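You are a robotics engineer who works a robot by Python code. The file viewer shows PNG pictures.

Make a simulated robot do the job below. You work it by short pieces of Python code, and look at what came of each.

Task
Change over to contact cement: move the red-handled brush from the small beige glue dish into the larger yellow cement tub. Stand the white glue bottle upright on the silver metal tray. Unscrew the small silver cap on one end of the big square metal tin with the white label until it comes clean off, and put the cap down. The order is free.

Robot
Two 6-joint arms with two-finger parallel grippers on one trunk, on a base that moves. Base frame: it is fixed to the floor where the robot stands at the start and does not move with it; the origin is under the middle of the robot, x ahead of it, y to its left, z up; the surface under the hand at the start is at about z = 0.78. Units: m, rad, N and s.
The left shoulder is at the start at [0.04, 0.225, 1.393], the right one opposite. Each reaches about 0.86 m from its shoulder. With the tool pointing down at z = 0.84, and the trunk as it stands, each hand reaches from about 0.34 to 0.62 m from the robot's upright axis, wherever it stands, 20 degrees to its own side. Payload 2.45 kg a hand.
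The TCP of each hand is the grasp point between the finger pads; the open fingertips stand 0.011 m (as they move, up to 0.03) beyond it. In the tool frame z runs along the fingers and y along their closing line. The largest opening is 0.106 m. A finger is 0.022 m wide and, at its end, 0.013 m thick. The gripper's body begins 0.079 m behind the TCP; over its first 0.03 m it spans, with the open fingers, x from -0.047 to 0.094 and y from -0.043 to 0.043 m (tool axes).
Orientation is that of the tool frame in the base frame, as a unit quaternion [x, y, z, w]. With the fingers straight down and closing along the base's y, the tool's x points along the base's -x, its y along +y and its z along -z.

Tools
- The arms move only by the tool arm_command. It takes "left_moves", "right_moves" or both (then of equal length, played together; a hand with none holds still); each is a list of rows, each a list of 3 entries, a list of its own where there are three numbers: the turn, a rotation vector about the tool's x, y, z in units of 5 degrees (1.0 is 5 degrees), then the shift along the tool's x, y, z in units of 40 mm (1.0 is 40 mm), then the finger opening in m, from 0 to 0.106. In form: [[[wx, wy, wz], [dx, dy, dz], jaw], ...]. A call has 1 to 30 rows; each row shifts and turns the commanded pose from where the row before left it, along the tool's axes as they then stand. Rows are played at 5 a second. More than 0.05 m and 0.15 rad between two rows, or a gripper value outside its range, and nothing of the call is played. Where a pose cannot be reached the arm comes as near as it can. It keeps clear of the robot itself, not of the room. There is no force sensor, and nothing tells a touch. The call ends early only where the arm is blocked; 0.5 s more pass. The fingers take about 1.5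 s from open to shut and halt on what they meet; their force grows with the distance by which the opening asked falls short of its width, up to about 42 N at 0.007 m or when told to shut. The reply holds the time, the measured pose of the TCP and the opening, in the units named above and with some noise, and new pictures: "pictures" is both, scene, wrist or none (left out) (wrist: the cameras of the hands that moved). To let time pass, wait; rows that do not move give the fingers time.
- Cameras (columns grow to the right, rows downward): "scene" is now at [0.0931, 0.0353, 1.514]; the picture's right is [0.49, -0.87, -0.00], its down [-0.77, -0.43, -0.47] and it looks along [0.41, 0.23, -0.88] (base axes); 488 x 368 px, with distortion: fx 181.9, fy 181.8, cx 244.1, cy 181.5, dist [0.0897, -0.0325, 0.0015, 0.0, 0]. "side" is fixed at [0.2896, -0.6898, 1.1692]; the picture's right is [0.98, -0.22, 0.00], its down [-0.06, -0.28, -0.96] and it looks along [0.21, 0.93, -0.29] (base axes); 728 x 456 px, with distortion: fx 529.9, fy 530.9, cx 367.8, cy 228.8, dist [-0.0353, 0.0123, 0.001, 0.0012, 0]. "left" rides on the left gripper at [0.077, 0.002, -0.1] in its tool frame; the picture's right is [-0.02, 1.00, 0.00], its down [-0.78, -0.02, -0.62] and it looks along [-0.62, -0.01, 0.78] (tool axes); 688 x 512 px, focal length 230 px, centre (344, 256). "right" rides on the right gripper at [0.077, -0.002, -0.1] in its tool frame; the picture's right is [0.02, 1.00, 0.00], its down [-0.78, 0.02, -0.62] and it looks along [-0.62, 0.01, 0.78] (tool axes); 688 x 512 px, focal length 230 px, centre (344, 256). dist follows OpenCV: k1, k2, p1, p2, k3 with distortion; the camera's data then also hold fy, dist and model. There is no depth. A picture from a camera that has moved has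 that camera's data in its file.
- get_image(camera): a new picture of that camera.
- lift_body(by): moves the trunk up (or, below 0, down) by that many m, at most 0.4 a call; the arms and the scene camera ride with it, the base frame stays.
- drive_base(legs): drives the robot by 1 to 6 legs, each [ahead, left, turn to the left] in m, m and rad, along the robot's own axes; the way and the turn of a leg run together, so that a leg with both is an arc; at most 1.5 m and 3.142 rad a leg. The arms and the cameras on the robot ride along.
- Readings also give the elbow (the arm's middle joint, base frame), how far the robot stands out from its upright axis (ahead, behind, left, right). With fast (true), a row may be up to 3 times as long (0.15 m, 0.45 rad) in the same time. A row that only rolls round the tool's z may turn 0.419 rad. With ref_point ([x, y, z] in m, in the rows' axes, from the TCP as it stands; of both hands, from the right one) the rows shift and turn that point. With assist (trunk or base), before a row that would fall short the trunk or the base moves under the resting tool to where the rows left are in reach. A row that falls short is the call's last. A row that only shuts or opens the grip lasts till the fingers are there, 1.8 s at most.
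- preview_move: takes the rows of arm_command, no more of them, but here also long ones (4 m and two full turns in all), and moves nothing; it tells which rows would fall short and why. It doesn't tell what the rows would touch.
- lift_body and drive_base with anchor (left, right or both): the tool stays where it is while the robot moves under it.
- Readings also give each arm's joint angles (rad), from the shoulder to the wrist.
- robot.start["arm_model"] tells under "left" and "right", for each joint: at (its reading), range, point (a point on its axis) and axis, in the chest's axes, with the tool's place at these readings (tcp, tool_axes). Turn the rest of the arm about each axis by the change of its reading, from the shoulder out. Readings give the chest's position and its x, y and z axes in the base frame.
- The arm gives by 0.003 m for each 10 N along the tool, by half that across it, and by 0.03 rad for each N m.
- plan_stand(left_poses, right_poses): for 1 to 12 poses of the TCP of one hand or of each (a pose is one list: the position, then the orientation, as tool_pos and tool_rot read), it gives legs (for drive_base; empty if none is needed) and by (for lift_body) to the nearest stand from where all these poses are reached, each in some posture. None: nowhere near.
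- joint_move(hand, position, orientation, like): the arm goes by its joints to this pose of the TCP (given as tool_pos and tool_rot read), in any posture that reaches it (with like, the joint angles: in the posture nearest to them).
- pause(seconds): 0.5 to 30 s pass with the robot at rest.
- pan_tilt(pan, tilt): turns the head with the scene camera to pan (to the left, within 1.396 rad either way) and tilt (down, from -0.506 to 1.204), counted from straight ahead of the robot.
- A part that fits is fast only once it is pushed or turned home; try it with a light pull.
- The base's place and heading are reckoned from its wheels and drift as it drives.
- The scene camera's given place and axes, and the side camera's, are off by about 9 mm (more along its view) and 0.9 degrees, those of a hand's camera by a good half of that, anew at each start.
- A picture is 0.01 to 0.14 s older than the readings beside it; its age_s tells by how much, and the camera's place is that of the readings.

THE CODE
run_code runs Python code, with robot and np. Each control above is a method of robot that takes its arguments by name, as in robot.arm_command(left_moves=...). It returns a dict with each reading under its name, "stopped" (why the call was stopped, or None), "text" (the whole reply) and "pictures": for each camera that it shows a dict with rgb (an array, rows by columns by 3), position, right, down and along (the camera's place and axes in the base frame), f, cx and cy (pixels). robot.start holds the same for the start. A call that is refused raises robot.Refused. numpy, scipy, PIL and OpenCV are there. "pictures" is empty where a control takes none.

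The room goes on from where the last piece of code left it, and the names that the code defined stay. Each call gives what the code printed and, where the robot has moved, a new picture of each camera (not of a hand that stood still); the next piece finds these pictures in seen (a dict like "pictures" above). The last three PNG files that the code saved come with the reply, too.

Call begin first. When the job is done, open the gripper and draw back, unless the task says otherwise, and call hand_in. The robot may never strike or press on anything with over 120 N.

Request:
begin()

```text
The code runs in /workdir/runs/start0.
time_s: 0.0
left_tool_pos: [0.3374, 0.5189, 0.9995]
left_tool_rot: [0.0, 1.0, 0.0, 0.0]
left_gripper_width: 0.106
left_joint angles: [2.559, 1.515, 0.0, 1.766, -1.644, -0.991, 0.234]
left_elbow: [0.0787, 0.55, 1.3921]
right_tool_pos: [0.5132, -0.2251, 1.1265]
right_tool_rot: [0.0, 1.0, -0.001, 0.001]
right_gripper_width: 0.1058
right_joint angles: [2.285, 0.0, 0.0, 1.669, 0.0, -0.614, 0.0]
right_elbow: [0.2994, -0.2249, 1.5838]
trunk travel left (down, up): [-0.505, 0.0]
robot x, y, heading: [-0.0013, -0.0005, -0.005]
stands out: [0.559, 0.328, 0.608, 0.389]
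chest position: [0.0003, 0.0003, 1.3922]
chest axes: [[1.0, 0.0, -0.0001], [0.0, 1.0, 0.0], [0.0001, 0.0, 1.0]]
head pan, tilt: [0.51, 1.079]
at 0 s; pictures: scene, right, left, side
```

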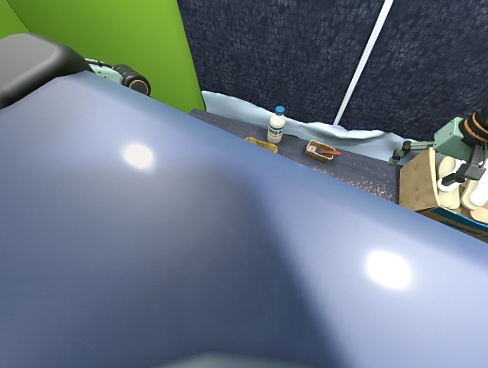

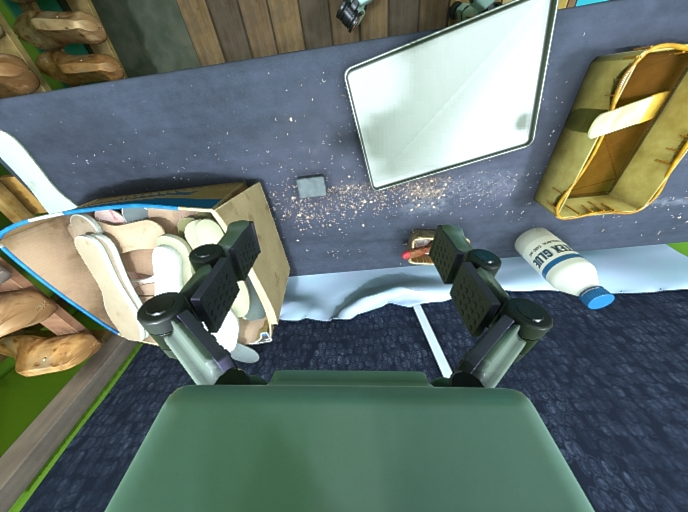

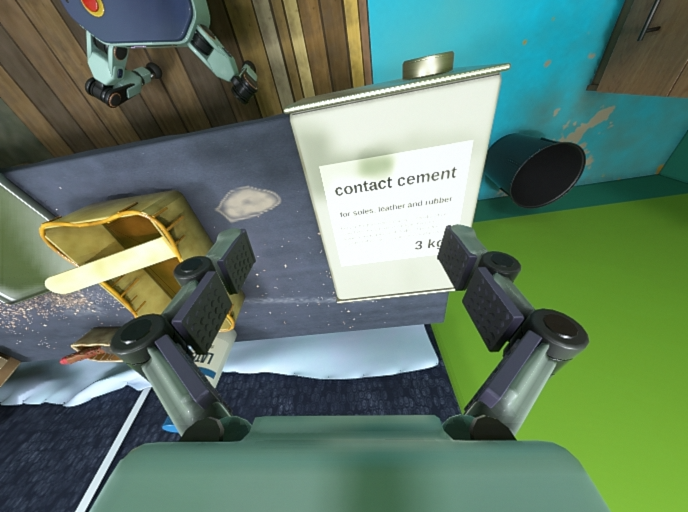

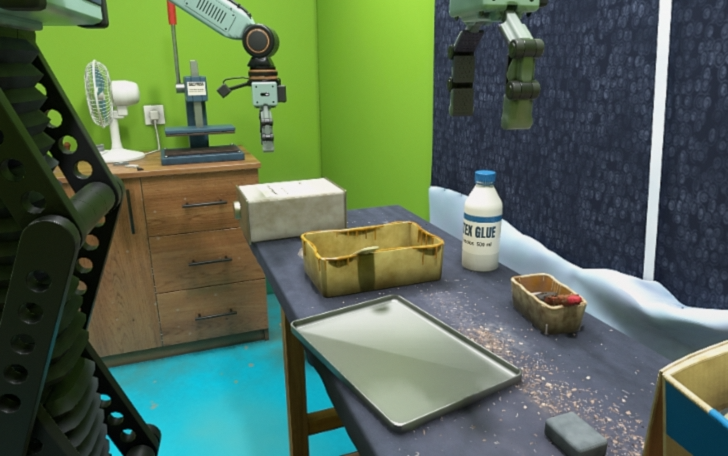

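```python
import numpy as np, cv2, json
from PIL import Image
from scipy.spatial.transform import Rotation as R
s=robot.start
print(s.keys())
for k,v in s.items():
    if k not in('pictures','text'): print(k,v)
for c,p in s['pictures'].items():
    print(c,{k:v for k,v in p.items() if k!='rgb'})
def save(p,name,sc=2,box=None):
    a=p['rgb'] if isinstance(p,dict) else p
    if box is not None: a=a[box[1]:box[3],box[0]:box[2]]
    a=cv2.resize(np.ascontiguousarray(a),None,fx=sc,fy=sc,interpolation=cv2.INTER_CUBIC)
    Image.fromarray(a).save(name)
save(s['pictures']['side'],'a.png',2)
save(s['pictures']['left'],'b.png',2)
save(s['pictures']['right'],'c.png',2)
```

```text
dict_keys(['stopped', 'text', 'time_s', 'left_tool_pos', 'left_tool_rot', 'left_gripper_width', 'left_joint angles', 'left_elbow', 'right_tool_pos', 'right_tool_rot', 'right_gripper_width', 'right_joint angles', 'right_elbow', 'trunk travel left (down, up)', 'robot x, y, heading', 'stands out', 'chest position', 'chest axes', 'head pan, tilt', 'pictures', 'arm_model'])
stopped None
time_s 0.0
left_tool_pos [0.3374, 0.5189, 0.9995]
left_tool_rot [0.0, 1.0, 0.0, 0.0]
left_gripper_width 0.106
left_joint angles [2.559, 1.515, 0.0, 1.766, -1.644, -0.991, 0.234]
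left_elbow [0.0787, 0.55, 1.3921]
right_tool_pos [0.5132, -0.2251, 1.1265]
right_tool_rot [0.0, 1.0, -0.001, 0.001]
right_gripper_width 0.1058
right_joint angles [2.285, 0.0, 0.0, 1.669, 0.0, -0.614, 0.0]
right_elbow [0.2994, -0.2249, 1.5838]
trunk travel left (down, up) [-0.505, 0.0]
robot x, y, heading [-0.0013, -0.0005, -0.005]
stands out [0.559, 0.328, 0.608, 0.389]
chest position [0.0003, 0.0003, 1.3922]
chest axes [[1.0, 0.0, -0.0001], [0.0, 1.0, 0.0], [0.0001, 0.0, 1.0]]
head pan, tilt [0.51, 1.079]
arm_model {'left': {'at': [2.55935, 1.5146, 0.0, 1.7661, -1.6434, -0.99065, 0.23387], 'range': [[-1.15192, 2.96706], [-0.40143, 2.56563], [0.0, 0.0], [0.03491, 2.51327], [-2.86234, 2.86234], [-2.00713, 2.00713], [-3.00197, 3.00197]], 'point': [[0.0399, 0.155, 0.0], [0.0399, 0.225, 0.0], [0.0429, 0.3224, 0.0046], [0.075, 0.5496, -0.0013], [0.1627, 0.5595, -0.0583], [0.3369, 0.518, -0.1758], [0.3369, 0.518, -0.2308]], 'axis': [[0.0, -1.0, 0.0], [-0.8353, 0.0, 0.5498], [0.0, 0.0, 0.0], [-0.549, 0.0562, -0.834], [-0.8134, 0.1938, 0.5485], [-0.2317, -0.9728, 0.0002], [0.0004, 0.0001, 1.0]], 'slides': [False, False, False, False, False, False, False], 'tcp': [0.3368, 0.518, -0.3928], 'tool_axes': [[-1.0, -0.0001, 0.0004], [-0.0001, 1.0, -0.0001], [-0.0004, -0.0001, -1.0]]}, 'right': {'at': [2.28499, 0.0, 0.0, 1.66871, 0.0, -0.61418, -0.00017], 'range': [[-1.15192, 2.96706], [-0.40143, 2.56563], [0.0, 0.0], [0.03491, 2.51327], [-2.86234, 2.86234], [-2.00713, 2.00713], [-3.00197, 3.00197]], 'point': [[0.0399, -0.155, 0.0], [0.0399, -0.225, 0.0], [0.1136, -0.225, 0.0639], [0.3052, -0.2249, 0.1903], [0.3879, -0.2249, 0.1254], [0.5117, -0.225, -0.0493], [0.5118, -0.225, -0.1043]], 'axis': [[0.0, -1.0, 0.0], [0.655, 0.0, -0.7556], [0.0, 0.0, 0.0], [0.0, 1.0, 0.0], [0.578, 0.0, -0.8161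], [0.0, -1.0, 0.0], [0.002, 0.0, -1.0]], 'slides': [False, False, False, False, False, False, False], 'tcp': [0.5121, -0.225, -0.2663], 'tool_axes': [[-1.0, -0.0002, -0.002], [-0.0002, 1.0, 0.0], [0.002, 0.0, -1.0]]}}
scene {'position': array([0.0931, 0.0353, 1.514 ]), 'right': array([ 4.881e-01, -8.728e-01, -1.000e-04]), 'down': array([-0.7691, -0.4301, -0.4728]), 'along': array([ 0.4126,  0.2308, -0.8812]), 'f': 181.9, 'cx': 244.1, 'cy': 181.5, 'fy': 181.8, 'dist': array([ 0.0897, -0.0325,  0.0015,  0.    ,  0.    ]), 'model': 'radial', 'age_s': 0.087}
right {'position': array([ 0.4349, -0.2263,  1.2265]), 'right': array([-1.920e-02,  9.999e-01,  8.000e-04]), 'down': array([0.7817, 0.0145, 0.6236]), 'along': array([ 0.6234,  0.0127, -0.7817]), 'f': 229.8, 'cx': 344.0, 'cy': 256.0, 'age_s': 0.094}
left {'position': array([0.2591, 0.5192, 1.0999]), 'right': array([ 0.0225,  0.9998, -0.0014]), 'down': array([ 0.783 , -0.0168,  0.6218]), 'along': array([ 0.6216, -0.0151, -0.7832]), 'f': 229.8, 'cx': 344.0, 'cy': 256.0, 'age_s': 0.089}
side {'position': array([ 0.2896, -0.6898,  1.1692]), 'right': array([ 0.9759, -0.2182,  0.    ]), 'down': array([-0.0628, -0.2806, -0.9578]), 'along': array([ 0.209 ,  0.9347, -0.2876]), 'f': 529.9, 'cx': 367.8, 'cy': 228.8, 'fy': 530.9, 'dist': array([-0.0353,  0.0123,  0.001 ,  0.0012,  0.    ]), 'model': 'radial', 'age_s': 0.083}
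at 0 s; pictures: a.png, b.png, c.png
```

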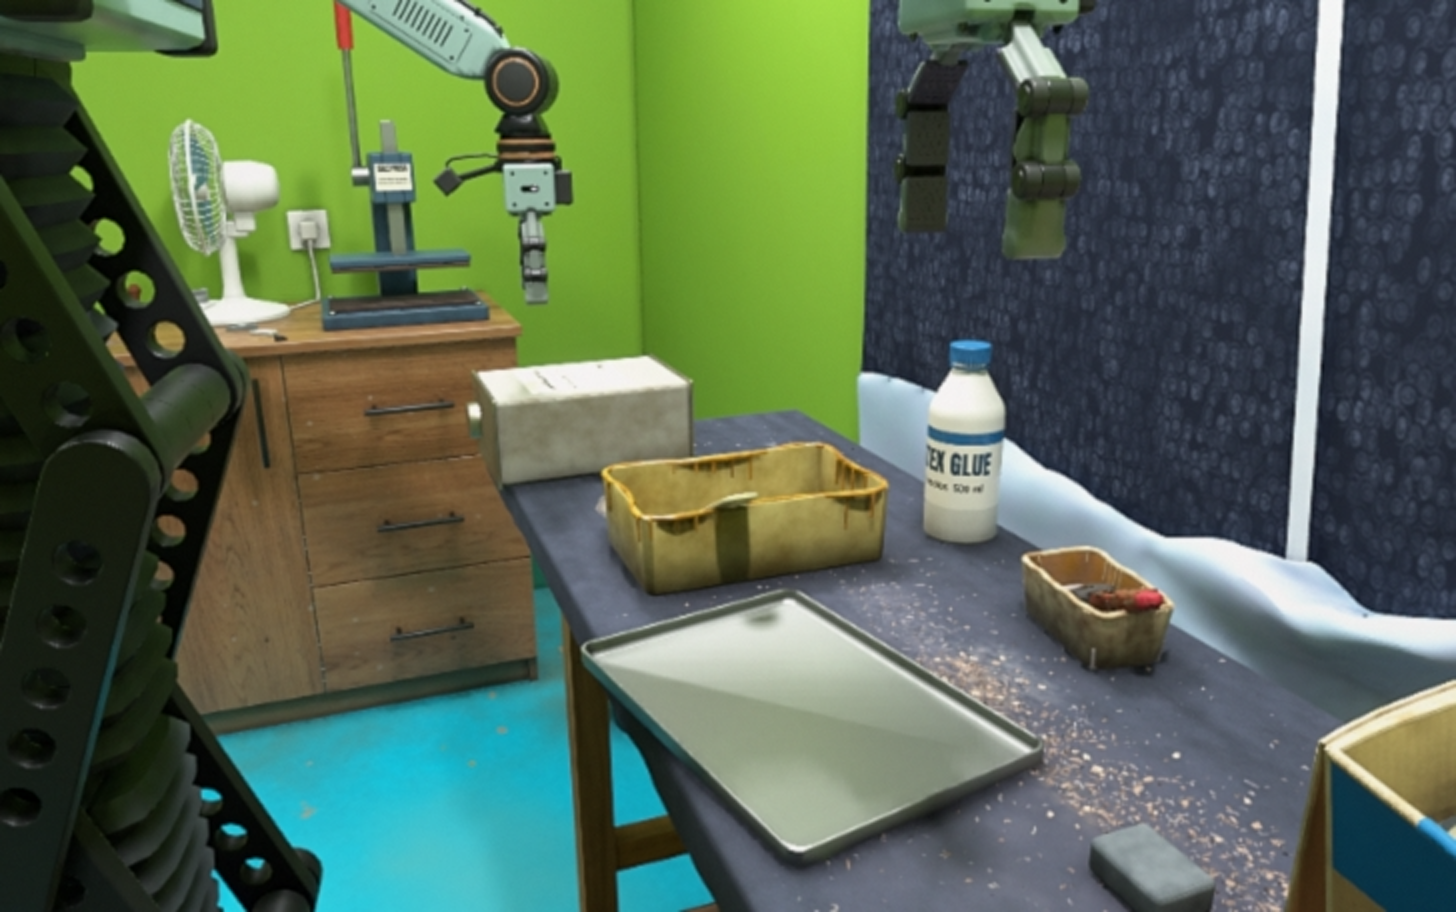

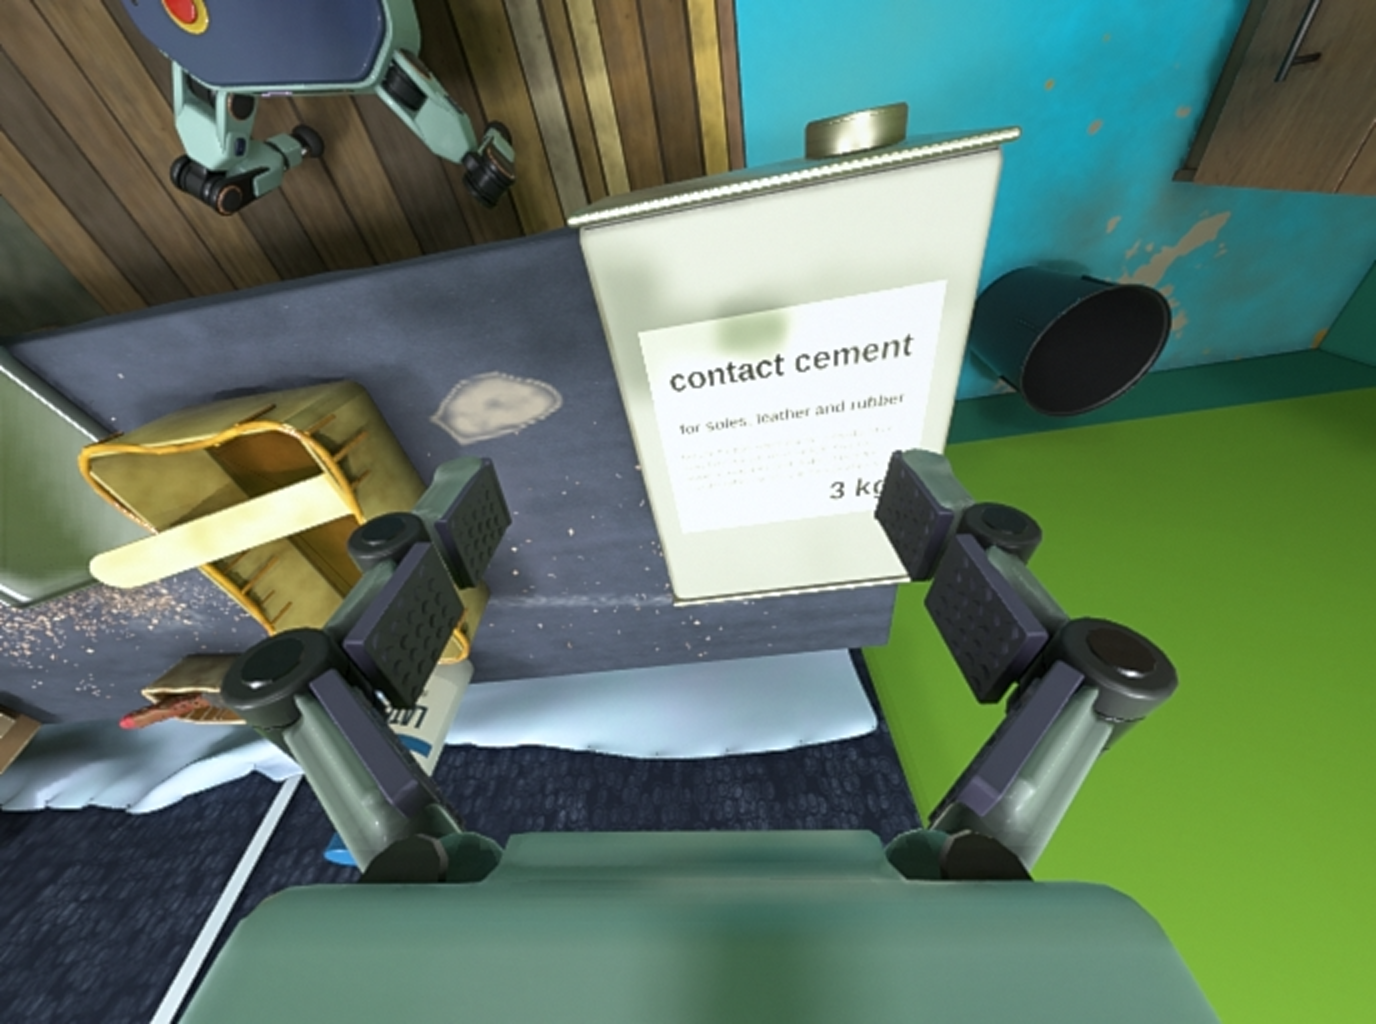

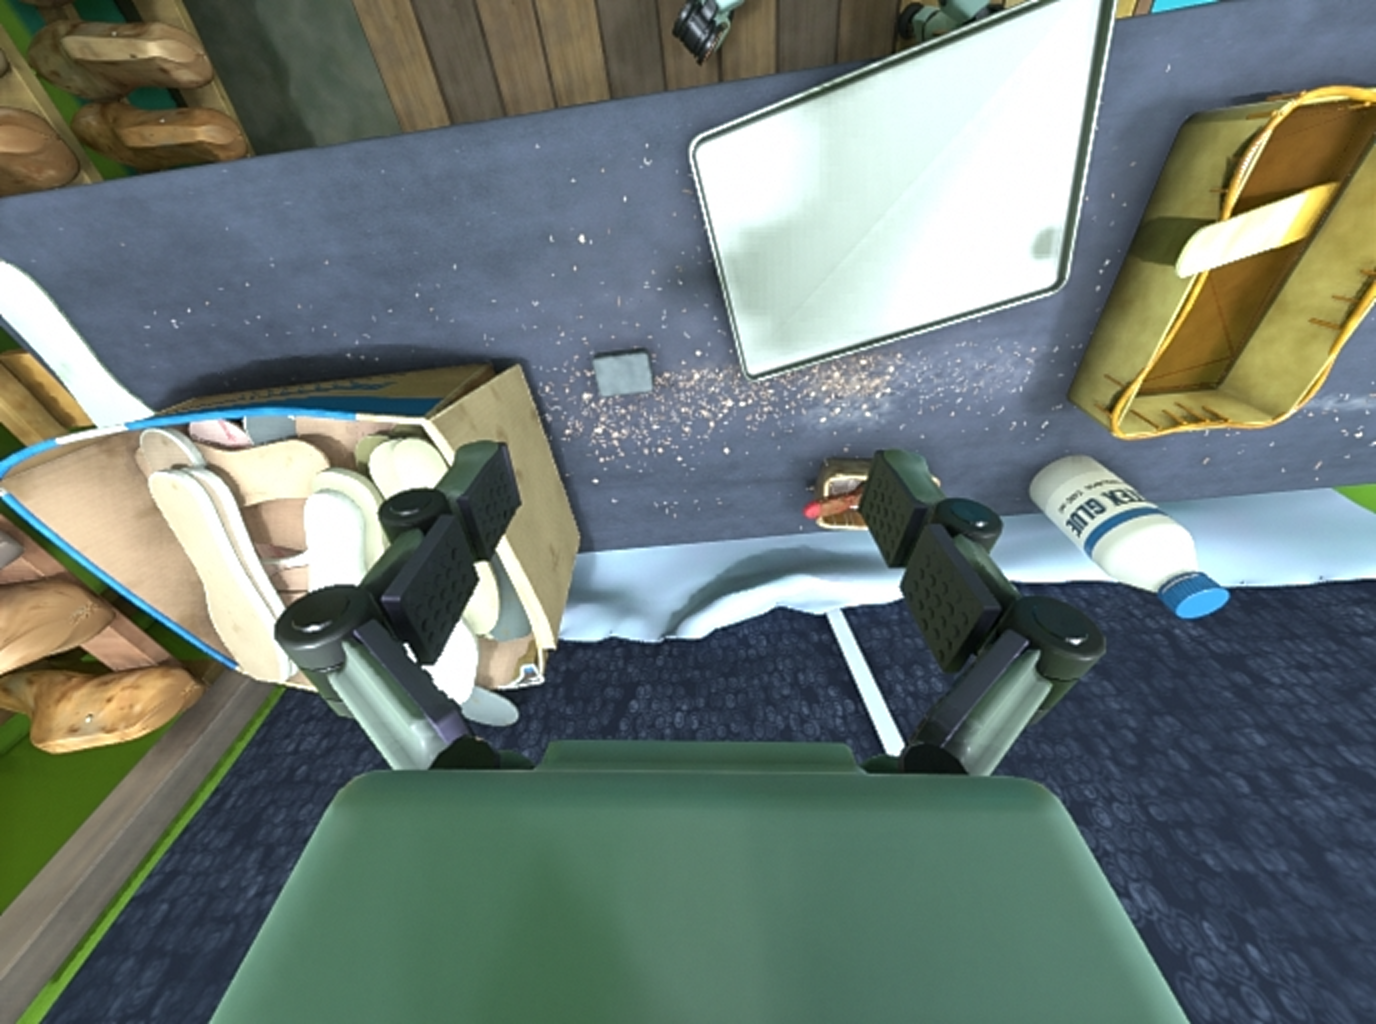

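```python
def ray(p,u,v):
    fy=p.get('fy',p['f'])
    if 'dist' in p:
        K=np.array([[p['f'],0,p['cx']],[0,fy,p['cy']],[0,0,1]])
        x,y=cv2.undistortPoints(np.array([[[u,v]]],float),K,np.array(p['dist'],float))[0,0]
    else: x,y=(u-p['cx'])/p['f'],(v-p['cy'])/fy
    d=np.array(p['along'])+x*np.array(p['right'])+y*np.array(p['down'])
    return np.array(p['position'],float),d/np.linalg.norm(d)
def onz(p,u,v,z):
    o,d=ray(p,u,v); return o+d*(z-o[2])/d[2]
def proj(p,X):
    X=np.atleast_2d(X)-np.array(p['position'])
    M=np.array([p['right'],p['down'],p['along']])
    c=X@M.T
    fy=p.get('fy',p['f'])
    K=np.array([[p['f'],0,p['cx']],[0,fy,p['cy']],[0,0,1]])
    return cv2.projectPoints(c,np.zeros(3),np.zeros(3),K,np.array(p.get('dist',np.zeros(5)),float))[0][:,0]
def tri(*obs):
    A=np.zeros((3,3));b=np.zeros(3);rs=[]
    for p,u,v in obs:
        o,d=ray(p,u,v);M=np.eye(3)-np.outer(d,d);A+=M;b+=M@o;rs.append((o,M))
    X=np.linalg.solve(A,b)
    return X,[round(float(np.linalg.norm(M@(X-o))),4) for o,M in rs]
np.set_printoptions(precision=4,suppress=True,linewidth=150)
P0=s['pictures']
S,L,Rr=P0['side'],P0['left'],P0['right']
print('bottle top',tri((S,971/2,346/2),(Rr,1200/2,601/2),(P0['scene'],280,108)))
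print('brush tip',tri((S,1160/2,600/2),(Rr,810/2,511/2),(L,124/2,723/2)))
print('tray corners')
for a,b in [((800,862),(695,143)),((1042,748),(750,377)),((792,591),(1067,288))]:
    print(tri((S,a[0]/2,a[1]/2),(Rr,b[0]/2,b[1]/2)))
print(onz(S,583/2,650/2,0.79))
print('tin corners')
print(tri((S,494/2,405/2),(L,575/2,221/2)))
print(tri((S,474/2,371/2),(L,1018/2,131/2)))
print(tri((S,692/2,381/2),(L,675/2,602/2)))
print('cap',tri((S,472/2,420/2),(L,855/2,118/2)))
for nm,uv in dict(b1=(500,485),b2=(692,457),t1=(650,594),t2=(882,560),bot=(960,540),d1=(1090,668),d2=(1162,662),d3=(1026,610),tab=(800,410),e=(575,620),e2=(715,912),e3=(1340,725)).items():
    print(nm,onz(S,uv[0]/2,uv[1]/2,0.78))
```

```text
bottle top (array([0.7196, 0.2111, 0.98  ]), [0.0064, 0.0088, 0.0032])
brush tip (array([ 0.7263, -0.0937,  0.8588]), [0.0033, 0.0022, 0.002])
tray corners
(array([ 0.432 , -0.2204,  0.7919]), [0.0014, 0.0014])
(array([ 0.6052, -0.1634,  0.8045]), [0.0008, 0.0008])
(array([0.5181, 0.0954, 0.8078]), [0.0045, 0.0045])
[0.3362 0.0624 0.79  ]
tin corners
(array([0.2787, 0.4744, 0.8896]), [0.0019, 0.0019])
(array([0.2555, 0.6316, 0.896 ]), [0.0019, 0.0019])
(array([0.5025, 0.5048, 0.8961]), [0.0031, 0.0031])
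cap (array([0.2497, 0.5895, 0.8446]), [0.0014, 0.0014])
b1 [0.277  0.5265 0.78  ]
b2 [0.5186 0.5899 0.78  ]
t1 [0.4052 0.1785 0.78  ]
t2 [0.6356 0.209  0.78  ]
bot [0.7315 0.2421 0.78  ]
d1 [ 0.7162 -0.0337  0.78  ]
d2 [ 0.7764 -0.0376  0.78  ]
d3 [0.7178 0.0738 0.78  ]
tab [0.7209 0.7961 0.78  ]
e [0.3355 0.139  0.78  ]
e2 [ 0.3801 -0.2345  0.78  ]
e3 [ 0.843  -0.1489  0.78  ]
at 0 s; pictures: none, as the robot has not moved
```

```python
ST={'r':robot.start}
LOG=[]
def pose(h,r=None):
    r=r or ST['r']
    return np.array(r[h+'_tool_pos'],float),R.from_quat(r[h+'_tool_rot'])
def upd(r):
    ST['r']=r
    if r.get('stopped'): print('STOPPED:',r['stopped'])
    return r
def mkrows(p0,R0,p1,R1,jaw,step=0.03,astep=0.11,nmin=1):
    dR=(R0.inv()*R1).as_rotvec()
    n=max(nmin,int(np.ceil(max(np.linalg.norm(p1-p0)/step,np.linalg.norm(dR)/astep))))
    rows=[];Rc=R0
    for i in range(n):
        d=Rc.inv().apply((p1-p0)/n)
        rows.append([list(map(float,dR/n/np.radians(5))),list(map(float,d/0.04)),float(jaw)])
        Rc=Rc*R.from_rotvec(dR/n)
    return rows
JAW={'left':0.106,'right':0.106}
def play(h,rows,pictures='none',**kw):
    for i in range(0,len(rows),30):
        r=upd(robot.arm_command(**{h+'_moves':rows[i:i+30]},pictures=pictures,**kw))
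        if r.get('stopped'): print(r['text']);break
    return r
def goto(h,p1,R1=None,jaw=None,step=0.03,astep=0.11,check=True,verbose=True,**kw):
    p0,R0=pose(h)
    if R1 is None:R1=R0
    if jaw is not None: JAW[h]=jaw
    p1=np.array(p1,float)
    rows=mkrows(p0,R0,p1,R1,JAW[h],step,astep)
    r=play(h,rows,**kw)
    p,Rn=pose(h)
    if verbose: print(h,'at',p,'err',p-p1,'ang',round((Rn.inv()*R1).magnitude(),4),'w',r[h+'_gripper_width'],'q',r[h+'_joint angles'])
    return r
def prev(h,p1,R1=None):
    p0,R0=pose(h)
    if R1 is None:R1=R0
    rows=mkrows(p0,R0,np.array(p1,float),R1,JAW[h],0.045,0.14)
    r=robot.preview_move(**{h+'_moves':rows});print(r['text']);return r
def grip(h,w):
    JAW[h]=w
    r=play(h,[[[0,0,0],[0,0,0],w]]);print(h,'width',r[h+'_gripper_width']);return r
def snap(c,log=True):
    r=robot.get_image(camera=c)
    p=r['pictures'][c]
    if c in('left','right'):
        rr=r if (c+'_tool_pos') in r else ST['r']
        p['tool']=pose(c,rr)
    p['cam']=c
    if log: LOG.append(p)
    return p
DOWN=R.from_quat([0,1,0,0])
def Rd(yaw=0,pitch=0):
    # yaw about world z (deg); pitch>0 tips the fingers forward (deg)
    return R.from_euler('z',yaw,degrees=True)*R.from_euler('y',-pitch,degrees=True)*DOWN
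print(Rd(0,30).as_matrix())
r=robot.get_image(camera='right');print(r.keys());print(r['text'])
p=snap('right')
prev('right',[0.55,-0.1,1.1])
```

```text
[[-0.866  0.     0.5  ]
 [ 0.     1.     0.   ]
 [-0.5    0.    -0.866]]
dict_keys(['stopped', 'text', 'taken', 'pictures'])
taken
every row is in reach
at 0 s; pictures: scene, side
```

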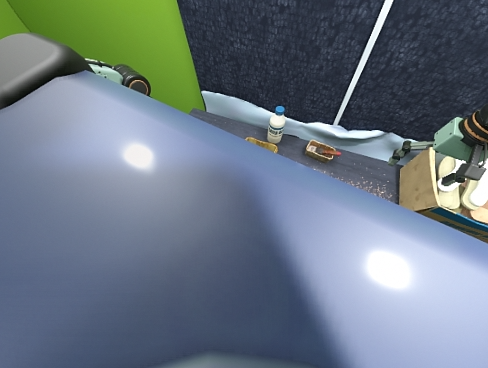

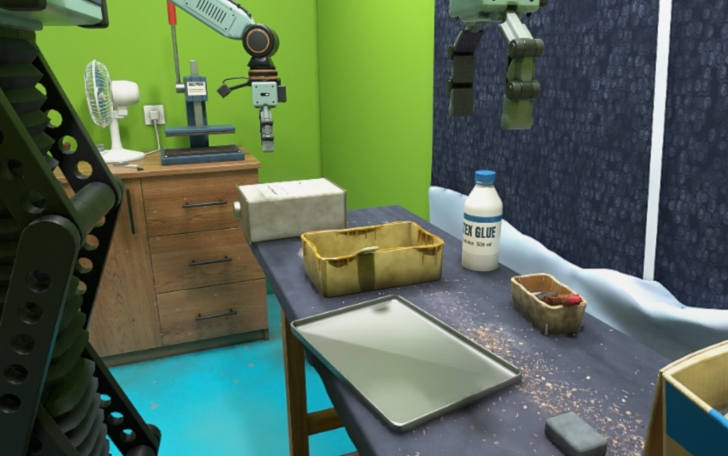

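```python
VR=[LOG[-1]]
for pos,Rm in [([0.55,-0.08,1.08],Rd(0,0)),([0.58,-0.05,1.05],Rd(25,0)),([0.56,-0.1,1.05],Rd(-25,-10)),([0.48,-0.12,1.02],Rd(0,-15)),([0.52,0.0,1.06],Rd(45,-5))]:
    goto('right',pos,Rm)
    robot.pause(seconds=0.5)
    upd(robot.pause(seconds=0.5))
    VR.append(snap('right'))
save(VR[1],'a.png',2);save(VR[2],'b.png',2);save(VR[4],'c.png',2)
```

```text
right at [ 0.5492 -0.0834  1.0826] err [-0.0008 -0.0034  0.0026] ang 0.0045 w 0.1058 q [2.082, -0.344, 0.0, 1.351, 0.25, -0.721, 0.113]
right at [ 0.5499 -0.081   1.0811] err [-0.0301 -0.031   0.0311] ang 0.4203 w 0.1058 q [2.079, -0.346, 0.0, 1.349, 0.253, -0.719, 0.098]
right at [ 0.561  -0.0994  1.0492] err [ 0.001   0.0006 -0.0008] ang 0.0078 w 0.1058 q [1.881, -0.22, 0.0, 1.077, 0.209, -0.953, 0.511]
right at [ 0.4804 -0.1197  1.0195] err [ 0.0004  0.0003 -0.0005] ang 0.0032 w 0.1058 q [1.946, -0.257, 0.0, 1.379, 0.208, -0.82, 0.065]
right at [ 0.4921 -0.0838  1.0301] err [-0.0279 -0.0838 -0.0299] ang 0.5571 w 0.1058 q [1.972, -0.358, 0.0, 1.344, 0.234, -0.826, -0.103]
at 12 s; pictures: scene, right, side, a.png, b.png, c.png
```

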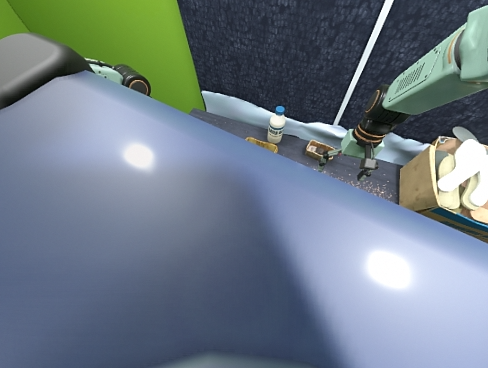

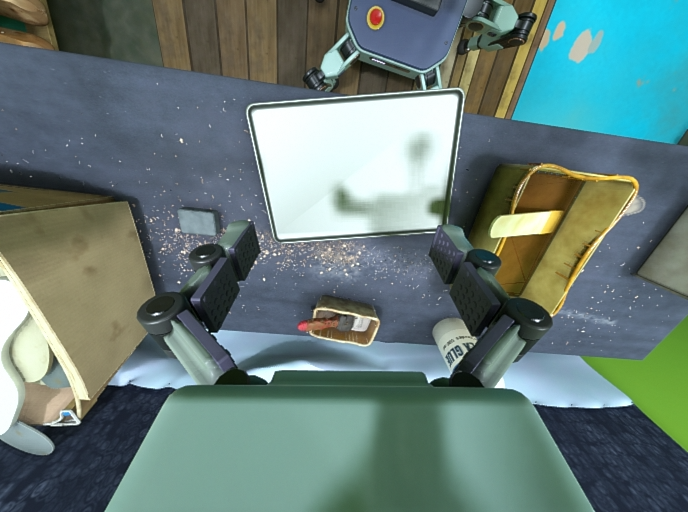

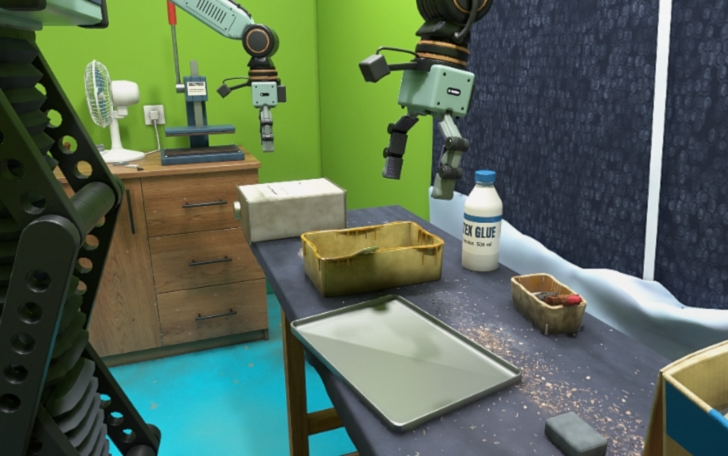

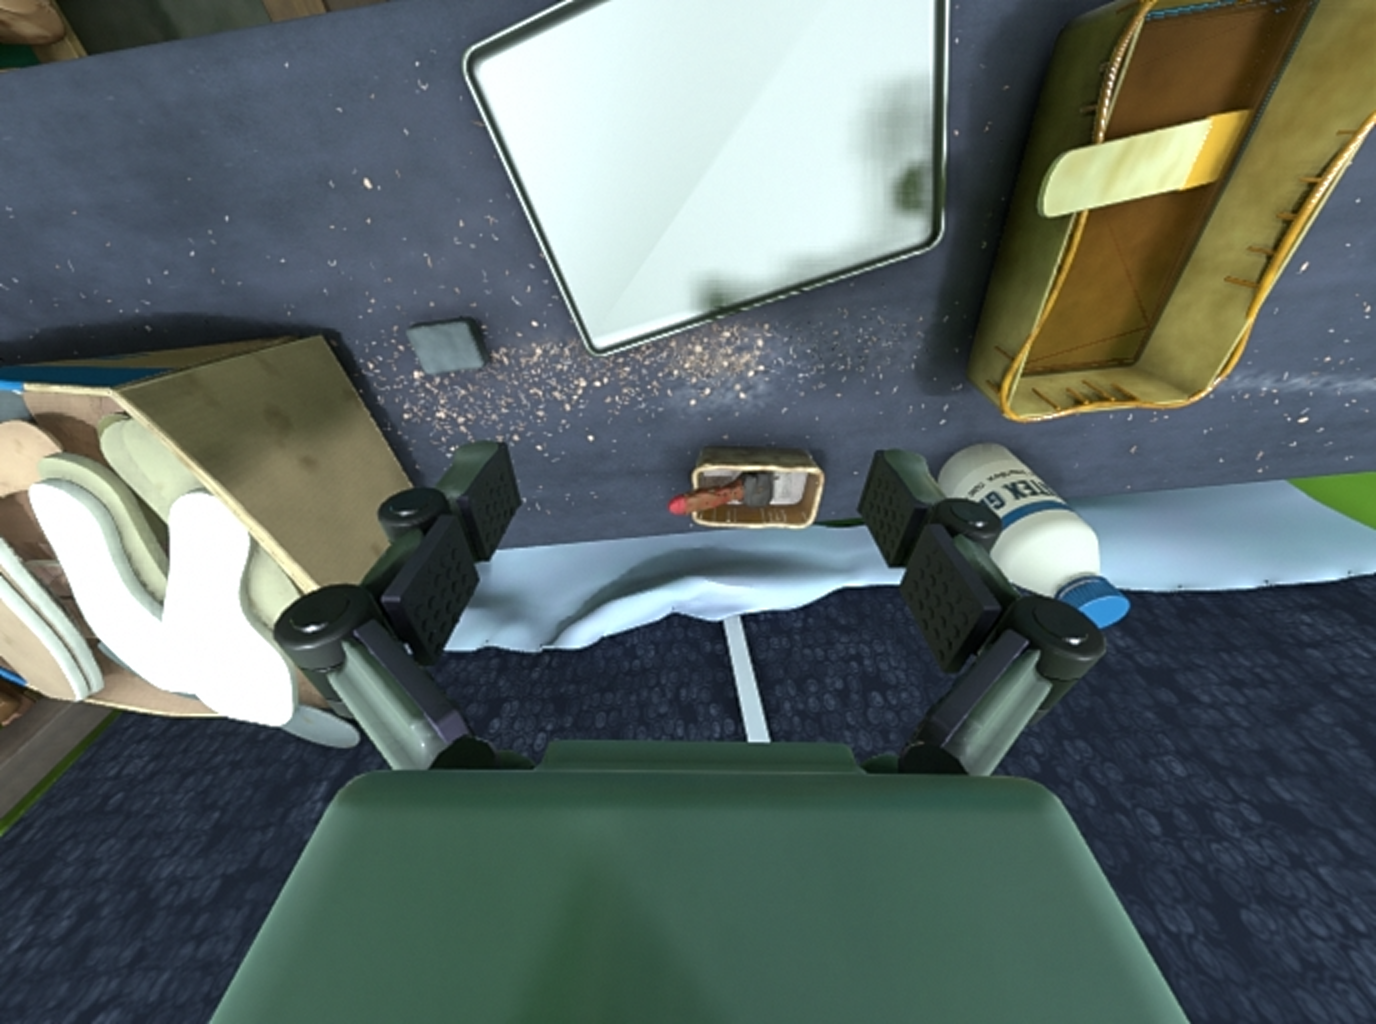

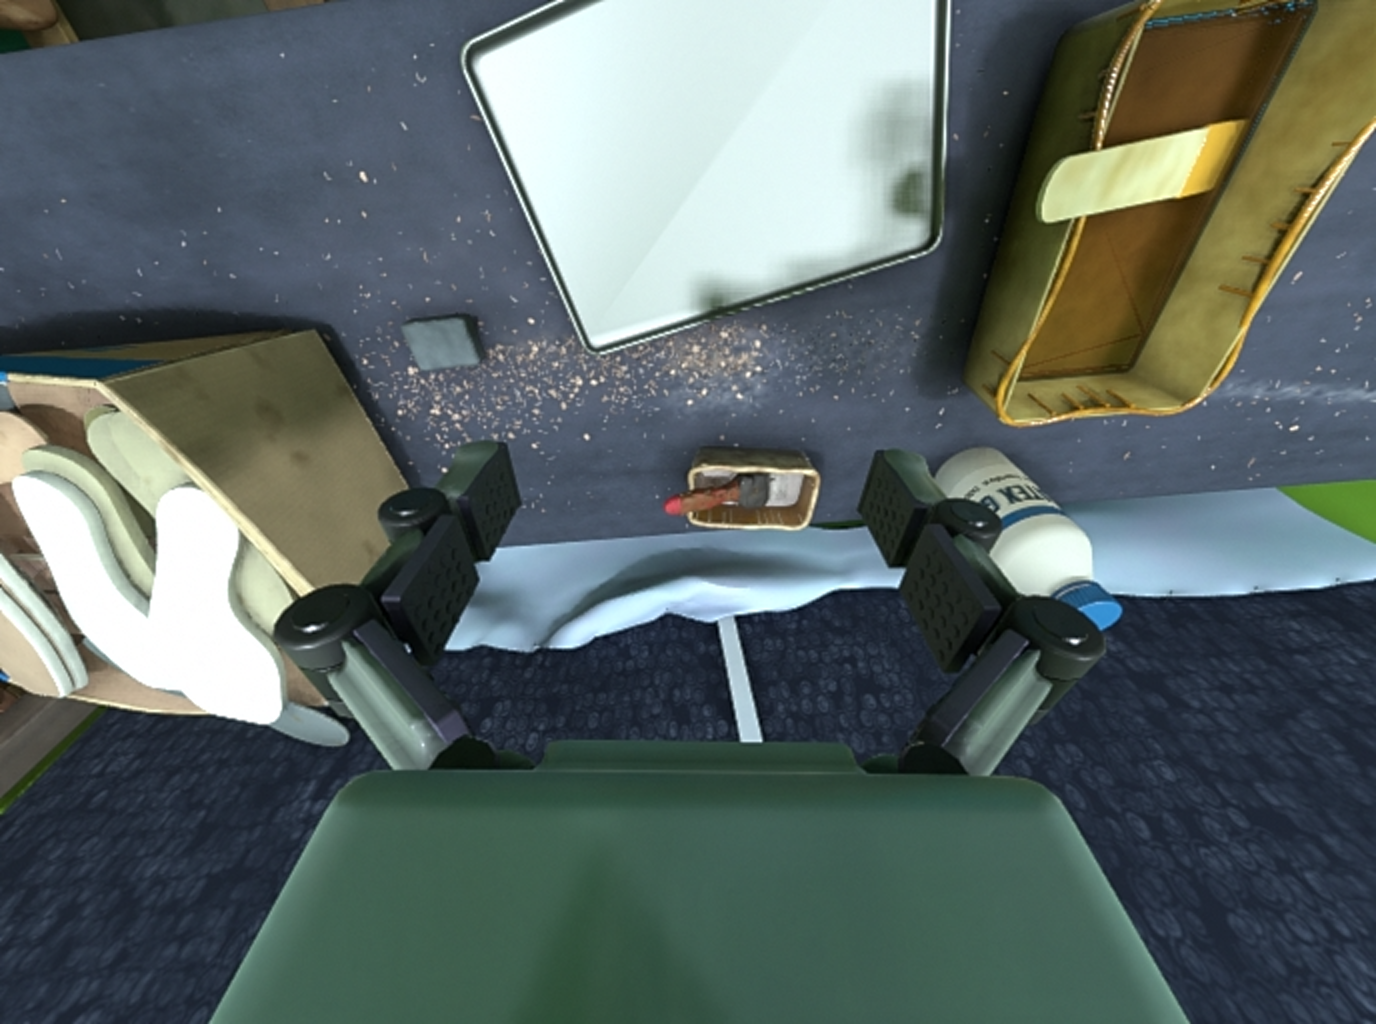

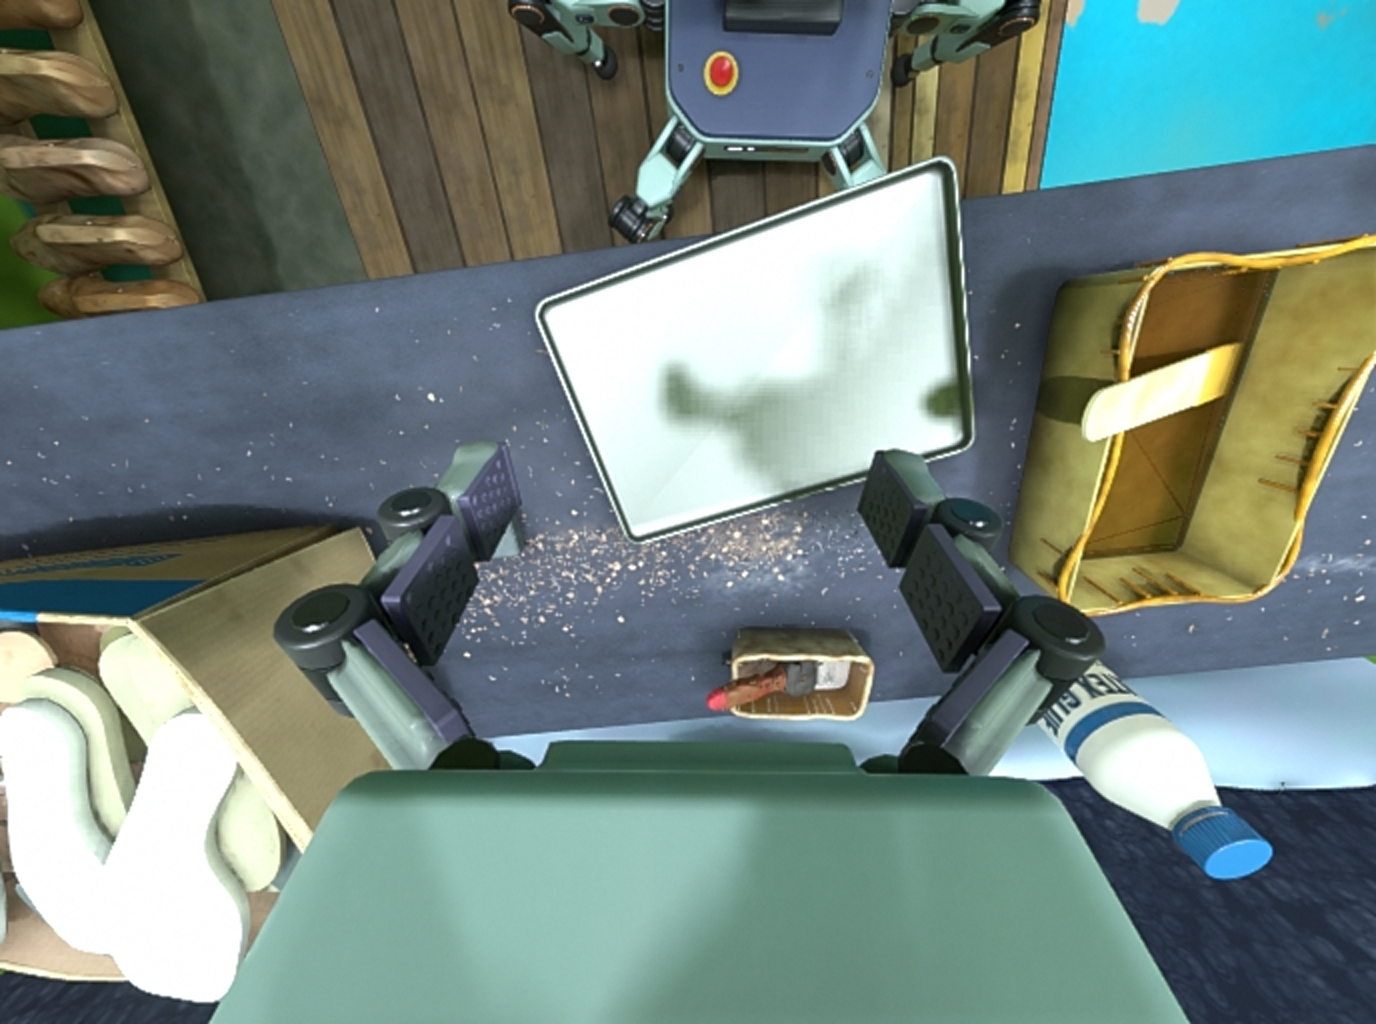

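```python
def play(h,rows,pictures='none',**kw):
    for i in range(0,len(rows),30):
        r=upd(robot.arm_command(**{h+'_moves':rows[i:i+30]},pictures=pictures,**kw))
        extra=[l for l in r['text'].split('\n') if not any(l.startswith(k) for k in r.keys()) and l.strip()]
        if extra: print('TXT',extra)
        if r.get('stopped'): print(r['text']);break
    return r
def settle(t=0.5): return upd(robot.pause(seconds=t))
for pos,Rm in [([0.50,-0.17,1.03],Rd(40,0)),([0.54,-0.2,1.06],Rd(0,20)),([0.50,-0.15,0.98],Rd(-45,0)),([0.50,-0.2,1.0],R.from_euler('x',20,degrees=True)*Rd(0,0))]:
    goto('right',pos,Rm)
    settle()
    VR.append(snap('right'))
print(ST['r']['text'])
```

```text
right at [ 0.5008 -0.1703  1.0303] err [ 0.0008 -0.0003  0.0003] ang 0.0028 w 0.1058 q [2.066, -0.161, 0.0, 1.618, 0.169, -0.445, -0.709]
right at [ 0.5407 -0.2007  1.0587] err [ 0.0007 -0.0007 -0.0013] ang 0.0106 w 0.1058 q [2.155, -0.086, 0.0, 1.789, 0.698, -0.031, -0.616]
right at [ 0.4984 -0.1502  0.9801] err [-0.0016 -0.0002  0.0001] ang 0.004 w 0.1058 q [1.927, -0.208, 0.0, 1.525, 0.182, -0.396, 0.812]
right at [ 0.5004 -0.199   0.9984] err [ 0.0004  0.001  -0.0016] ang 0.0066 w 0.1058 q [1.943, 0.134, 0.0, 1.543, 0.627, -0.532, -0.688]
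time_s: 22.9
left_tool_pos: [0.3374, 0.5178, 0.9995]
left_tool_rot: [0.0, 1.0, 0.0, 0.0]
left_gripper_width: 0.106
left_joint angles: [2.555, 1.51, 0.0, 1.766, -1.641, -0.986, 0.234]
left_elbow: [0.0751, 0.5518, 1.3914]
right_tool_pos: [0.5003, -0.1995, 0.999]
right_tool_rot: [0.002, 0.984, 0.176, -0.002]
right_gripper_width: 0.1058
right_joint angles: [1.941, 0.136, 0.0, 1.541, 0.623, -0.532, -0.684]
right_elbow: [0.3512, -0.2656, 1.4808]
trunk travel left (down, up): [-0.505, 0.0]
robot x, y, heading: [-0.0013, -0.0005, -0.005]
stands out: [0.558, 0.328, 0.608, 0.389]
chest position: [-0.0006, 0.0003, 1.3923]
chest axes: [[1.0, 0.0, -0.0002], [0.0, 1.0, 0.0007], [0.0002, -0.0007, 1.0]]
head pan, tilt: [0.51, 1.079]
at 23 s; pictures: scene, right, side
```

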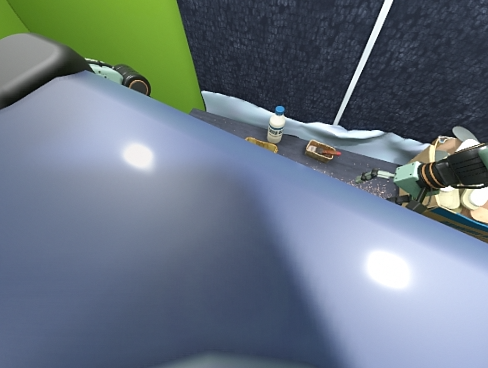

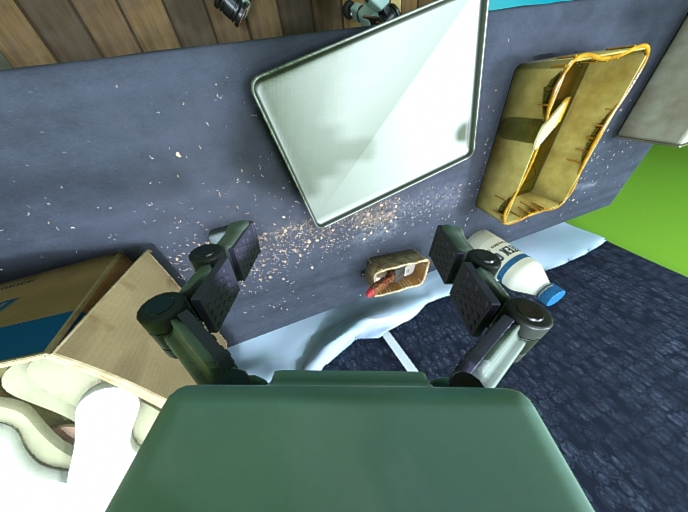

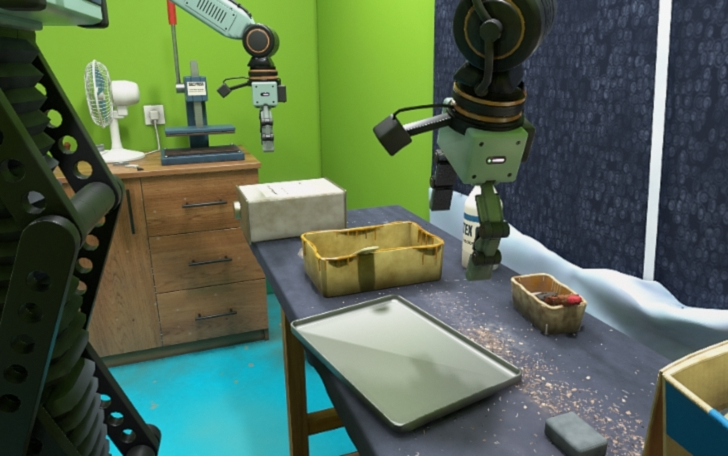

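```python
from scipy.optimize import least_squares
def ortho(p,z,x0=0.2,x1=0.95,y0=-0.5,y1=0.8,res=0.001,mask=None):
    xs=np.arange(x1,x0,-res);ys=np.arange(y1,y0,-res)
    Y,X=np.meshgrid(ys,xs)
    Pw=np.stack([X,Y,np.full_like(X,z)],-1).reshape(-1,3)
    M=np.array([p['right'],p['down'],p['along']]);c=(Pw-p['position'])@M.T
    if 'dist' in p: uv=proj(p,Pw)
    else: uv=np.stack([p['f']*c[:,0]/c[:,2]+p['cx'],p['f']*c[:,1]/c[:,2]+p['cy']],-1)
    uv[c[:,2]<0.01]=-100
    uv=uv.reshape(X.shape+(2,)).astype(np.float32)
    im=cv2.remap(p['rgb'],uv[...,0],uv[...,1],cv2.INTER_CUBIC)
    m=None if mask is None else cv2.remap(mask,uv[...,0],uv[...,1],cv2.INTER_NEAREST)
    return im,uv,m
gm=np.full((512,688),255,np.uint8)
cv2.fillPoly(gm,[np.array([[90,512],[160,380],[125,310],[225,210],[270,215],[265,290],[250,360],[440,360],[420,290],[420,215],[470,215],[565,310],[540,390],[610,512]])],0)
def match(views,z,mask,**kw):
    O=[ortho(p,z,mask=mask,**kw) for p in views]
    G=[]
    for o in O:
        g=cv2.cvtColor(o[0],cv2.COLOR_RGB2GRAY).astype(np.float32)
        G.append(cv2.GaussianBlur(g,(0,0),1.2)-cv2.GaussianBlur(g,(0,0),6))
    tracks=[]
    H=16;Sr=22
    Ms=[cv2.erode(o[2],np.ones((2*H+3,2*H+3),np.uint8)) for o in O]
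    for ref in range(len(views)):
        m=Ms[ref].copy();m[:H+Sr+2]=0;m[-H-Sr-2:]=0;m[:,:H+Sr+2]=0;m[:,-H-Sr-2:]=0
        # table-coloured surroundings only
        md=cv2.medianBlur(O[ref][0],15).astype(int)
        tab=((md[...,2]>md[...,0]+8)&(md[...,2]<190)&(md[...,2]>70)).astype(np.uint8)
        m[cv2.erode(tab,np.ones((35,35),np.uint8))==0]=0
        pts=cv2.goodFeaturesToTrack(G[ref],25,0.05,20,mask=m)
        if pts is None: continue
        for x,y in pts[:,0].astype(int):
            T=G[ref][y-H:y+H+1,x-H:x+H+1];tr=[(ref,O[ref][1][y,x].astype(float))]
            for j in range(len(views)):
                if j==ref or Ms[j][y,x]==0: continue
                c=cv2.matchTemplate(G[j][y-H-Sr:y+H+Sr+1,x-H-Sr:x+H+Sr+1],T,cv2.TM_CCOEFF_NORMED)
                _,mx,_,(a,b)=cv2.minMaxLoc(c)
                if mx<0.8 or a in(0,2*Sr) or b in(0,2*Sr):continue
                da=0.5*(c[b,a-1]-c[b,a+1])/(c[b,a-1]-2*c[b,a]+c[b,a+1]);db=0.5*(c[b-1,a]-c[b+1,a])/(c[b-1,a]-2*c[b,a]+c[b+1,a])
                uv=cv2.getRectSubPix(O[j][1][...,0],(1,1),(float(x+a+da-Sr),float(y+b+db-Sr)))[0,0],cv2.getRectSubPix(O[j][1][...,1],(1,1),(float(x+a+da-Sr),float(y+b+db-Sr)))[0,0]
                tr.append((j,np.array(uv,float)))
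            if len(tr)>=3:tracks.append(tr)
    return tracks,O
tracks,O=match(VR,0.79,gm)
print(len(tracks),np.bincount([j for t in tracks for j,_ in t]))
def corr(p,x,dp=None):
    q=dict(p);M=np.array([p['right'],p['down'],p['along']]).T
    U,_,Vt=np.linalg.svd(M);M=U@Vt
    q['position']=p['position']+M@x[:3]
    M2=M@R.from_rotvec(x[3:6]).as_matrix()
    if dp is not None:
        q['position']=q['position']+dp[:3];M2=R.from_rotvec(dp[3:]).as_matrix()@M2
    q['right'],q['down'],q['along']=M2.T
    if len(x)>6:q['f']=p['f']*(1+x[6])
    return q
def fit(views,tracks,z0,zprior=None):
    ti=np.array([i for i,t in enumerate(tracks) for _ in t]);vi=np.array([j for t in tracks for j,_ in t]);uv=np.array([u for t in tracks for _,u in t])
    n=len(views)
    def res(x):
        Q=[corr(p,x[:7],x[8+6*i:14+6*i]) for i,p in enumerate(views)]
        o=np.array([q['position'] for q in Q])[vi];M=np.array([[q['right'],q['down'],q['along']] for q in Q])[vi];f=Q[0]['f']
        d=np.einsum('ni,nij->nj',np.c_[(uv-[344,256])/f,np.ones(len(uv))],M)
        X=o+d*((x[7]-o[:,2])/d[:,2])[:,None]
        Xm=np.stack([np.bincount(ti,X[:,k])/np.bincount(ti) for k in range(3)],1)[ti]
        c=np.einsum('nij,nj->ni',M,Xm-o)
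        e=(c[:,:2]/c[:,2:]*f+[344,256]-uv).ravel()
        res.e=e
        e=e/0.4; e=np.sign(e)*np.sqrt(np.log1p(e**2))*0.5
        pr=np.r_[x[:3]/0.006,x[3:6]/0.01,x[6]/0.003,(x[8:].reshape(n,6)/[.0005,.0005,.0005,.002,.002,.002]).ravel()]
        if zprior is not None: pr=np.r_[pr,(x[7]-zprior)/0.001]
        return np.r_[e,pr]
    x=np.zeros(8+6*n);x[7]=z0
    so=least_squares(res,x,x_scale=0.001);res(so.x)
    sd=np.sqrt(np.diag(np.linalg.inv(so.jac.T@so.jac)))
    print('x',so.x[:8],'sd',sd[:8],'med err',np.median(abs(res.e)));print(so.x[8:].reshape(n,6))
    return so.x
xr=fit(VR,tracks,0.79)
```

```text
226 [175 160 167 151 105 105 122 171 120 123]
x [-0.0007  0.0034 -0.0043  0.0072  0.0022 -0.0025  0.0006  0.7782] sd [0.0008 0.0009 0.0013 0.0017 0.0022 0.0027 0.0018 0.0015] med err 0.04691480896183009
[[ 0.      0.0002  0.     -0.0003 -0.0002  0.0025]
 [-0.0001 -0.0002  0.0003 -0.0007 -0.0001 -0.0013]
 [-0.0003 -0.0005  0.0005 -0.0005  0.0009  0.0003]
 [ 0.      0.0003 -0.0001  0.0004 -0.0006  0.0005]
 [ 0.0002  0.0004 -0.0003 -0.0007 -0.0003 -0.0002]
 [ 0.0001  0.0001 -0.0003  0.0007 -0.      0.0003]
 [-0.0001  0.0001  0.0002  0.0006  0.0005  0.0006]
 [ 0.0003 -0.0003 -0.0004 -0.0007  0.0001 -0.0006]
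 [-0.0001 -0.      0.0001  0.0009 -0.0004 -0.0017]
 [-0.0001 -0.      0.      0.0003  0.0002 -0.0005]]
at 23 s; pictures: none, as the robot has not moved
```

```python
CAL={'right':xr[:7],'left':np.zeros(7)}
CR=[corr(p,xr[:7],xr[8+6*i:14+6*i]) for i,p in enumerate(VR)]
ZT=0.779
def gridded(p,z,x0=0.2,x1=0.95,y0=-0.5,y1=0.8,res=0.001):
    im=ortho(p,z,x0,x1,y0,y1,res)[0].copy()
    for x in np.arange(np.ceil(x0*10)/10,x1,0.1):
        r_=int(round((x1-x)/res));cv2.line(im,(0,r_),(im.shape[1],r_),(255,255,0),1);cv2.putText(im,'%.1f'%x,(2,r_-2),0,0.5,(255,0,0),1)
    for y in np.arange(np.ceil(y0*10)/10,y1,0.1):
        c=int(round((y1-y)/res));cv2.line(im,(c,0),(c,im.shape[0]),(255,255,0),1);cv2.putText(im,'%.1f'%y,(c+2,12),0,0.5,(255,0,0),1)
    return im
Image.fromarray(gridded(CR[5],ZT)).save('a.png')
def crops(views,X,half=40,sc=6,marks=None,cols=3):
    out=[]
    for p in views:
        u,v=np.round(proj(p,X)[0]).astype(int)
        M=np.array([[sc,0,-(u-half)*sc],[0,sc,-(v-half)*sc]],float)
        im=cv2.warpAffine(p['rgb'],M,(2*half*sc,2*half*sc),flags=cv2.INTER_CUBIC)
        for k in range(((u-half)//10+1)*10,u+half,10):
            c=(k-u+half)*sc;cv2.line(im,(c,0),(c,8),(255,255,0),1)
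            if k%20==0:cv2.putText(im,str(k),(c-12,20),0,0.4,(255,255,0),1)
        for k in range(((v-half)//10+1)*10,v+half,10):
            c=(k-v+half)*sc;cv2.line(im,(0,c),(8,c),(255,255,0),1)
            if k%20==0:cv2.putText(im,str(k),(10,c+4),0,0.4,(255,255,0),1)
        if marks is not None:
            for m in proj(p,np.array(marks)):
                cv2.circle(im,(int((m[0]-u+half)*sc),int((m[1]-v+half)*sc)),2,(0,255,0),-1)
        out.append(im)
    while len(out)%cols:out.append(out[0]*0)
    return np.vstack([np.hstack(out[i:i+cols]) for i in range(0,len(out),cols)])
Image.fromarray(crops([CR[i] for i in (1,3,4,5,6,7,8,9)]+[S],[0.73,-0.02,0.83],half=50,sc=5)).save('b.png')
```

```text
at 23 s; pictures: a.png, b.png
```

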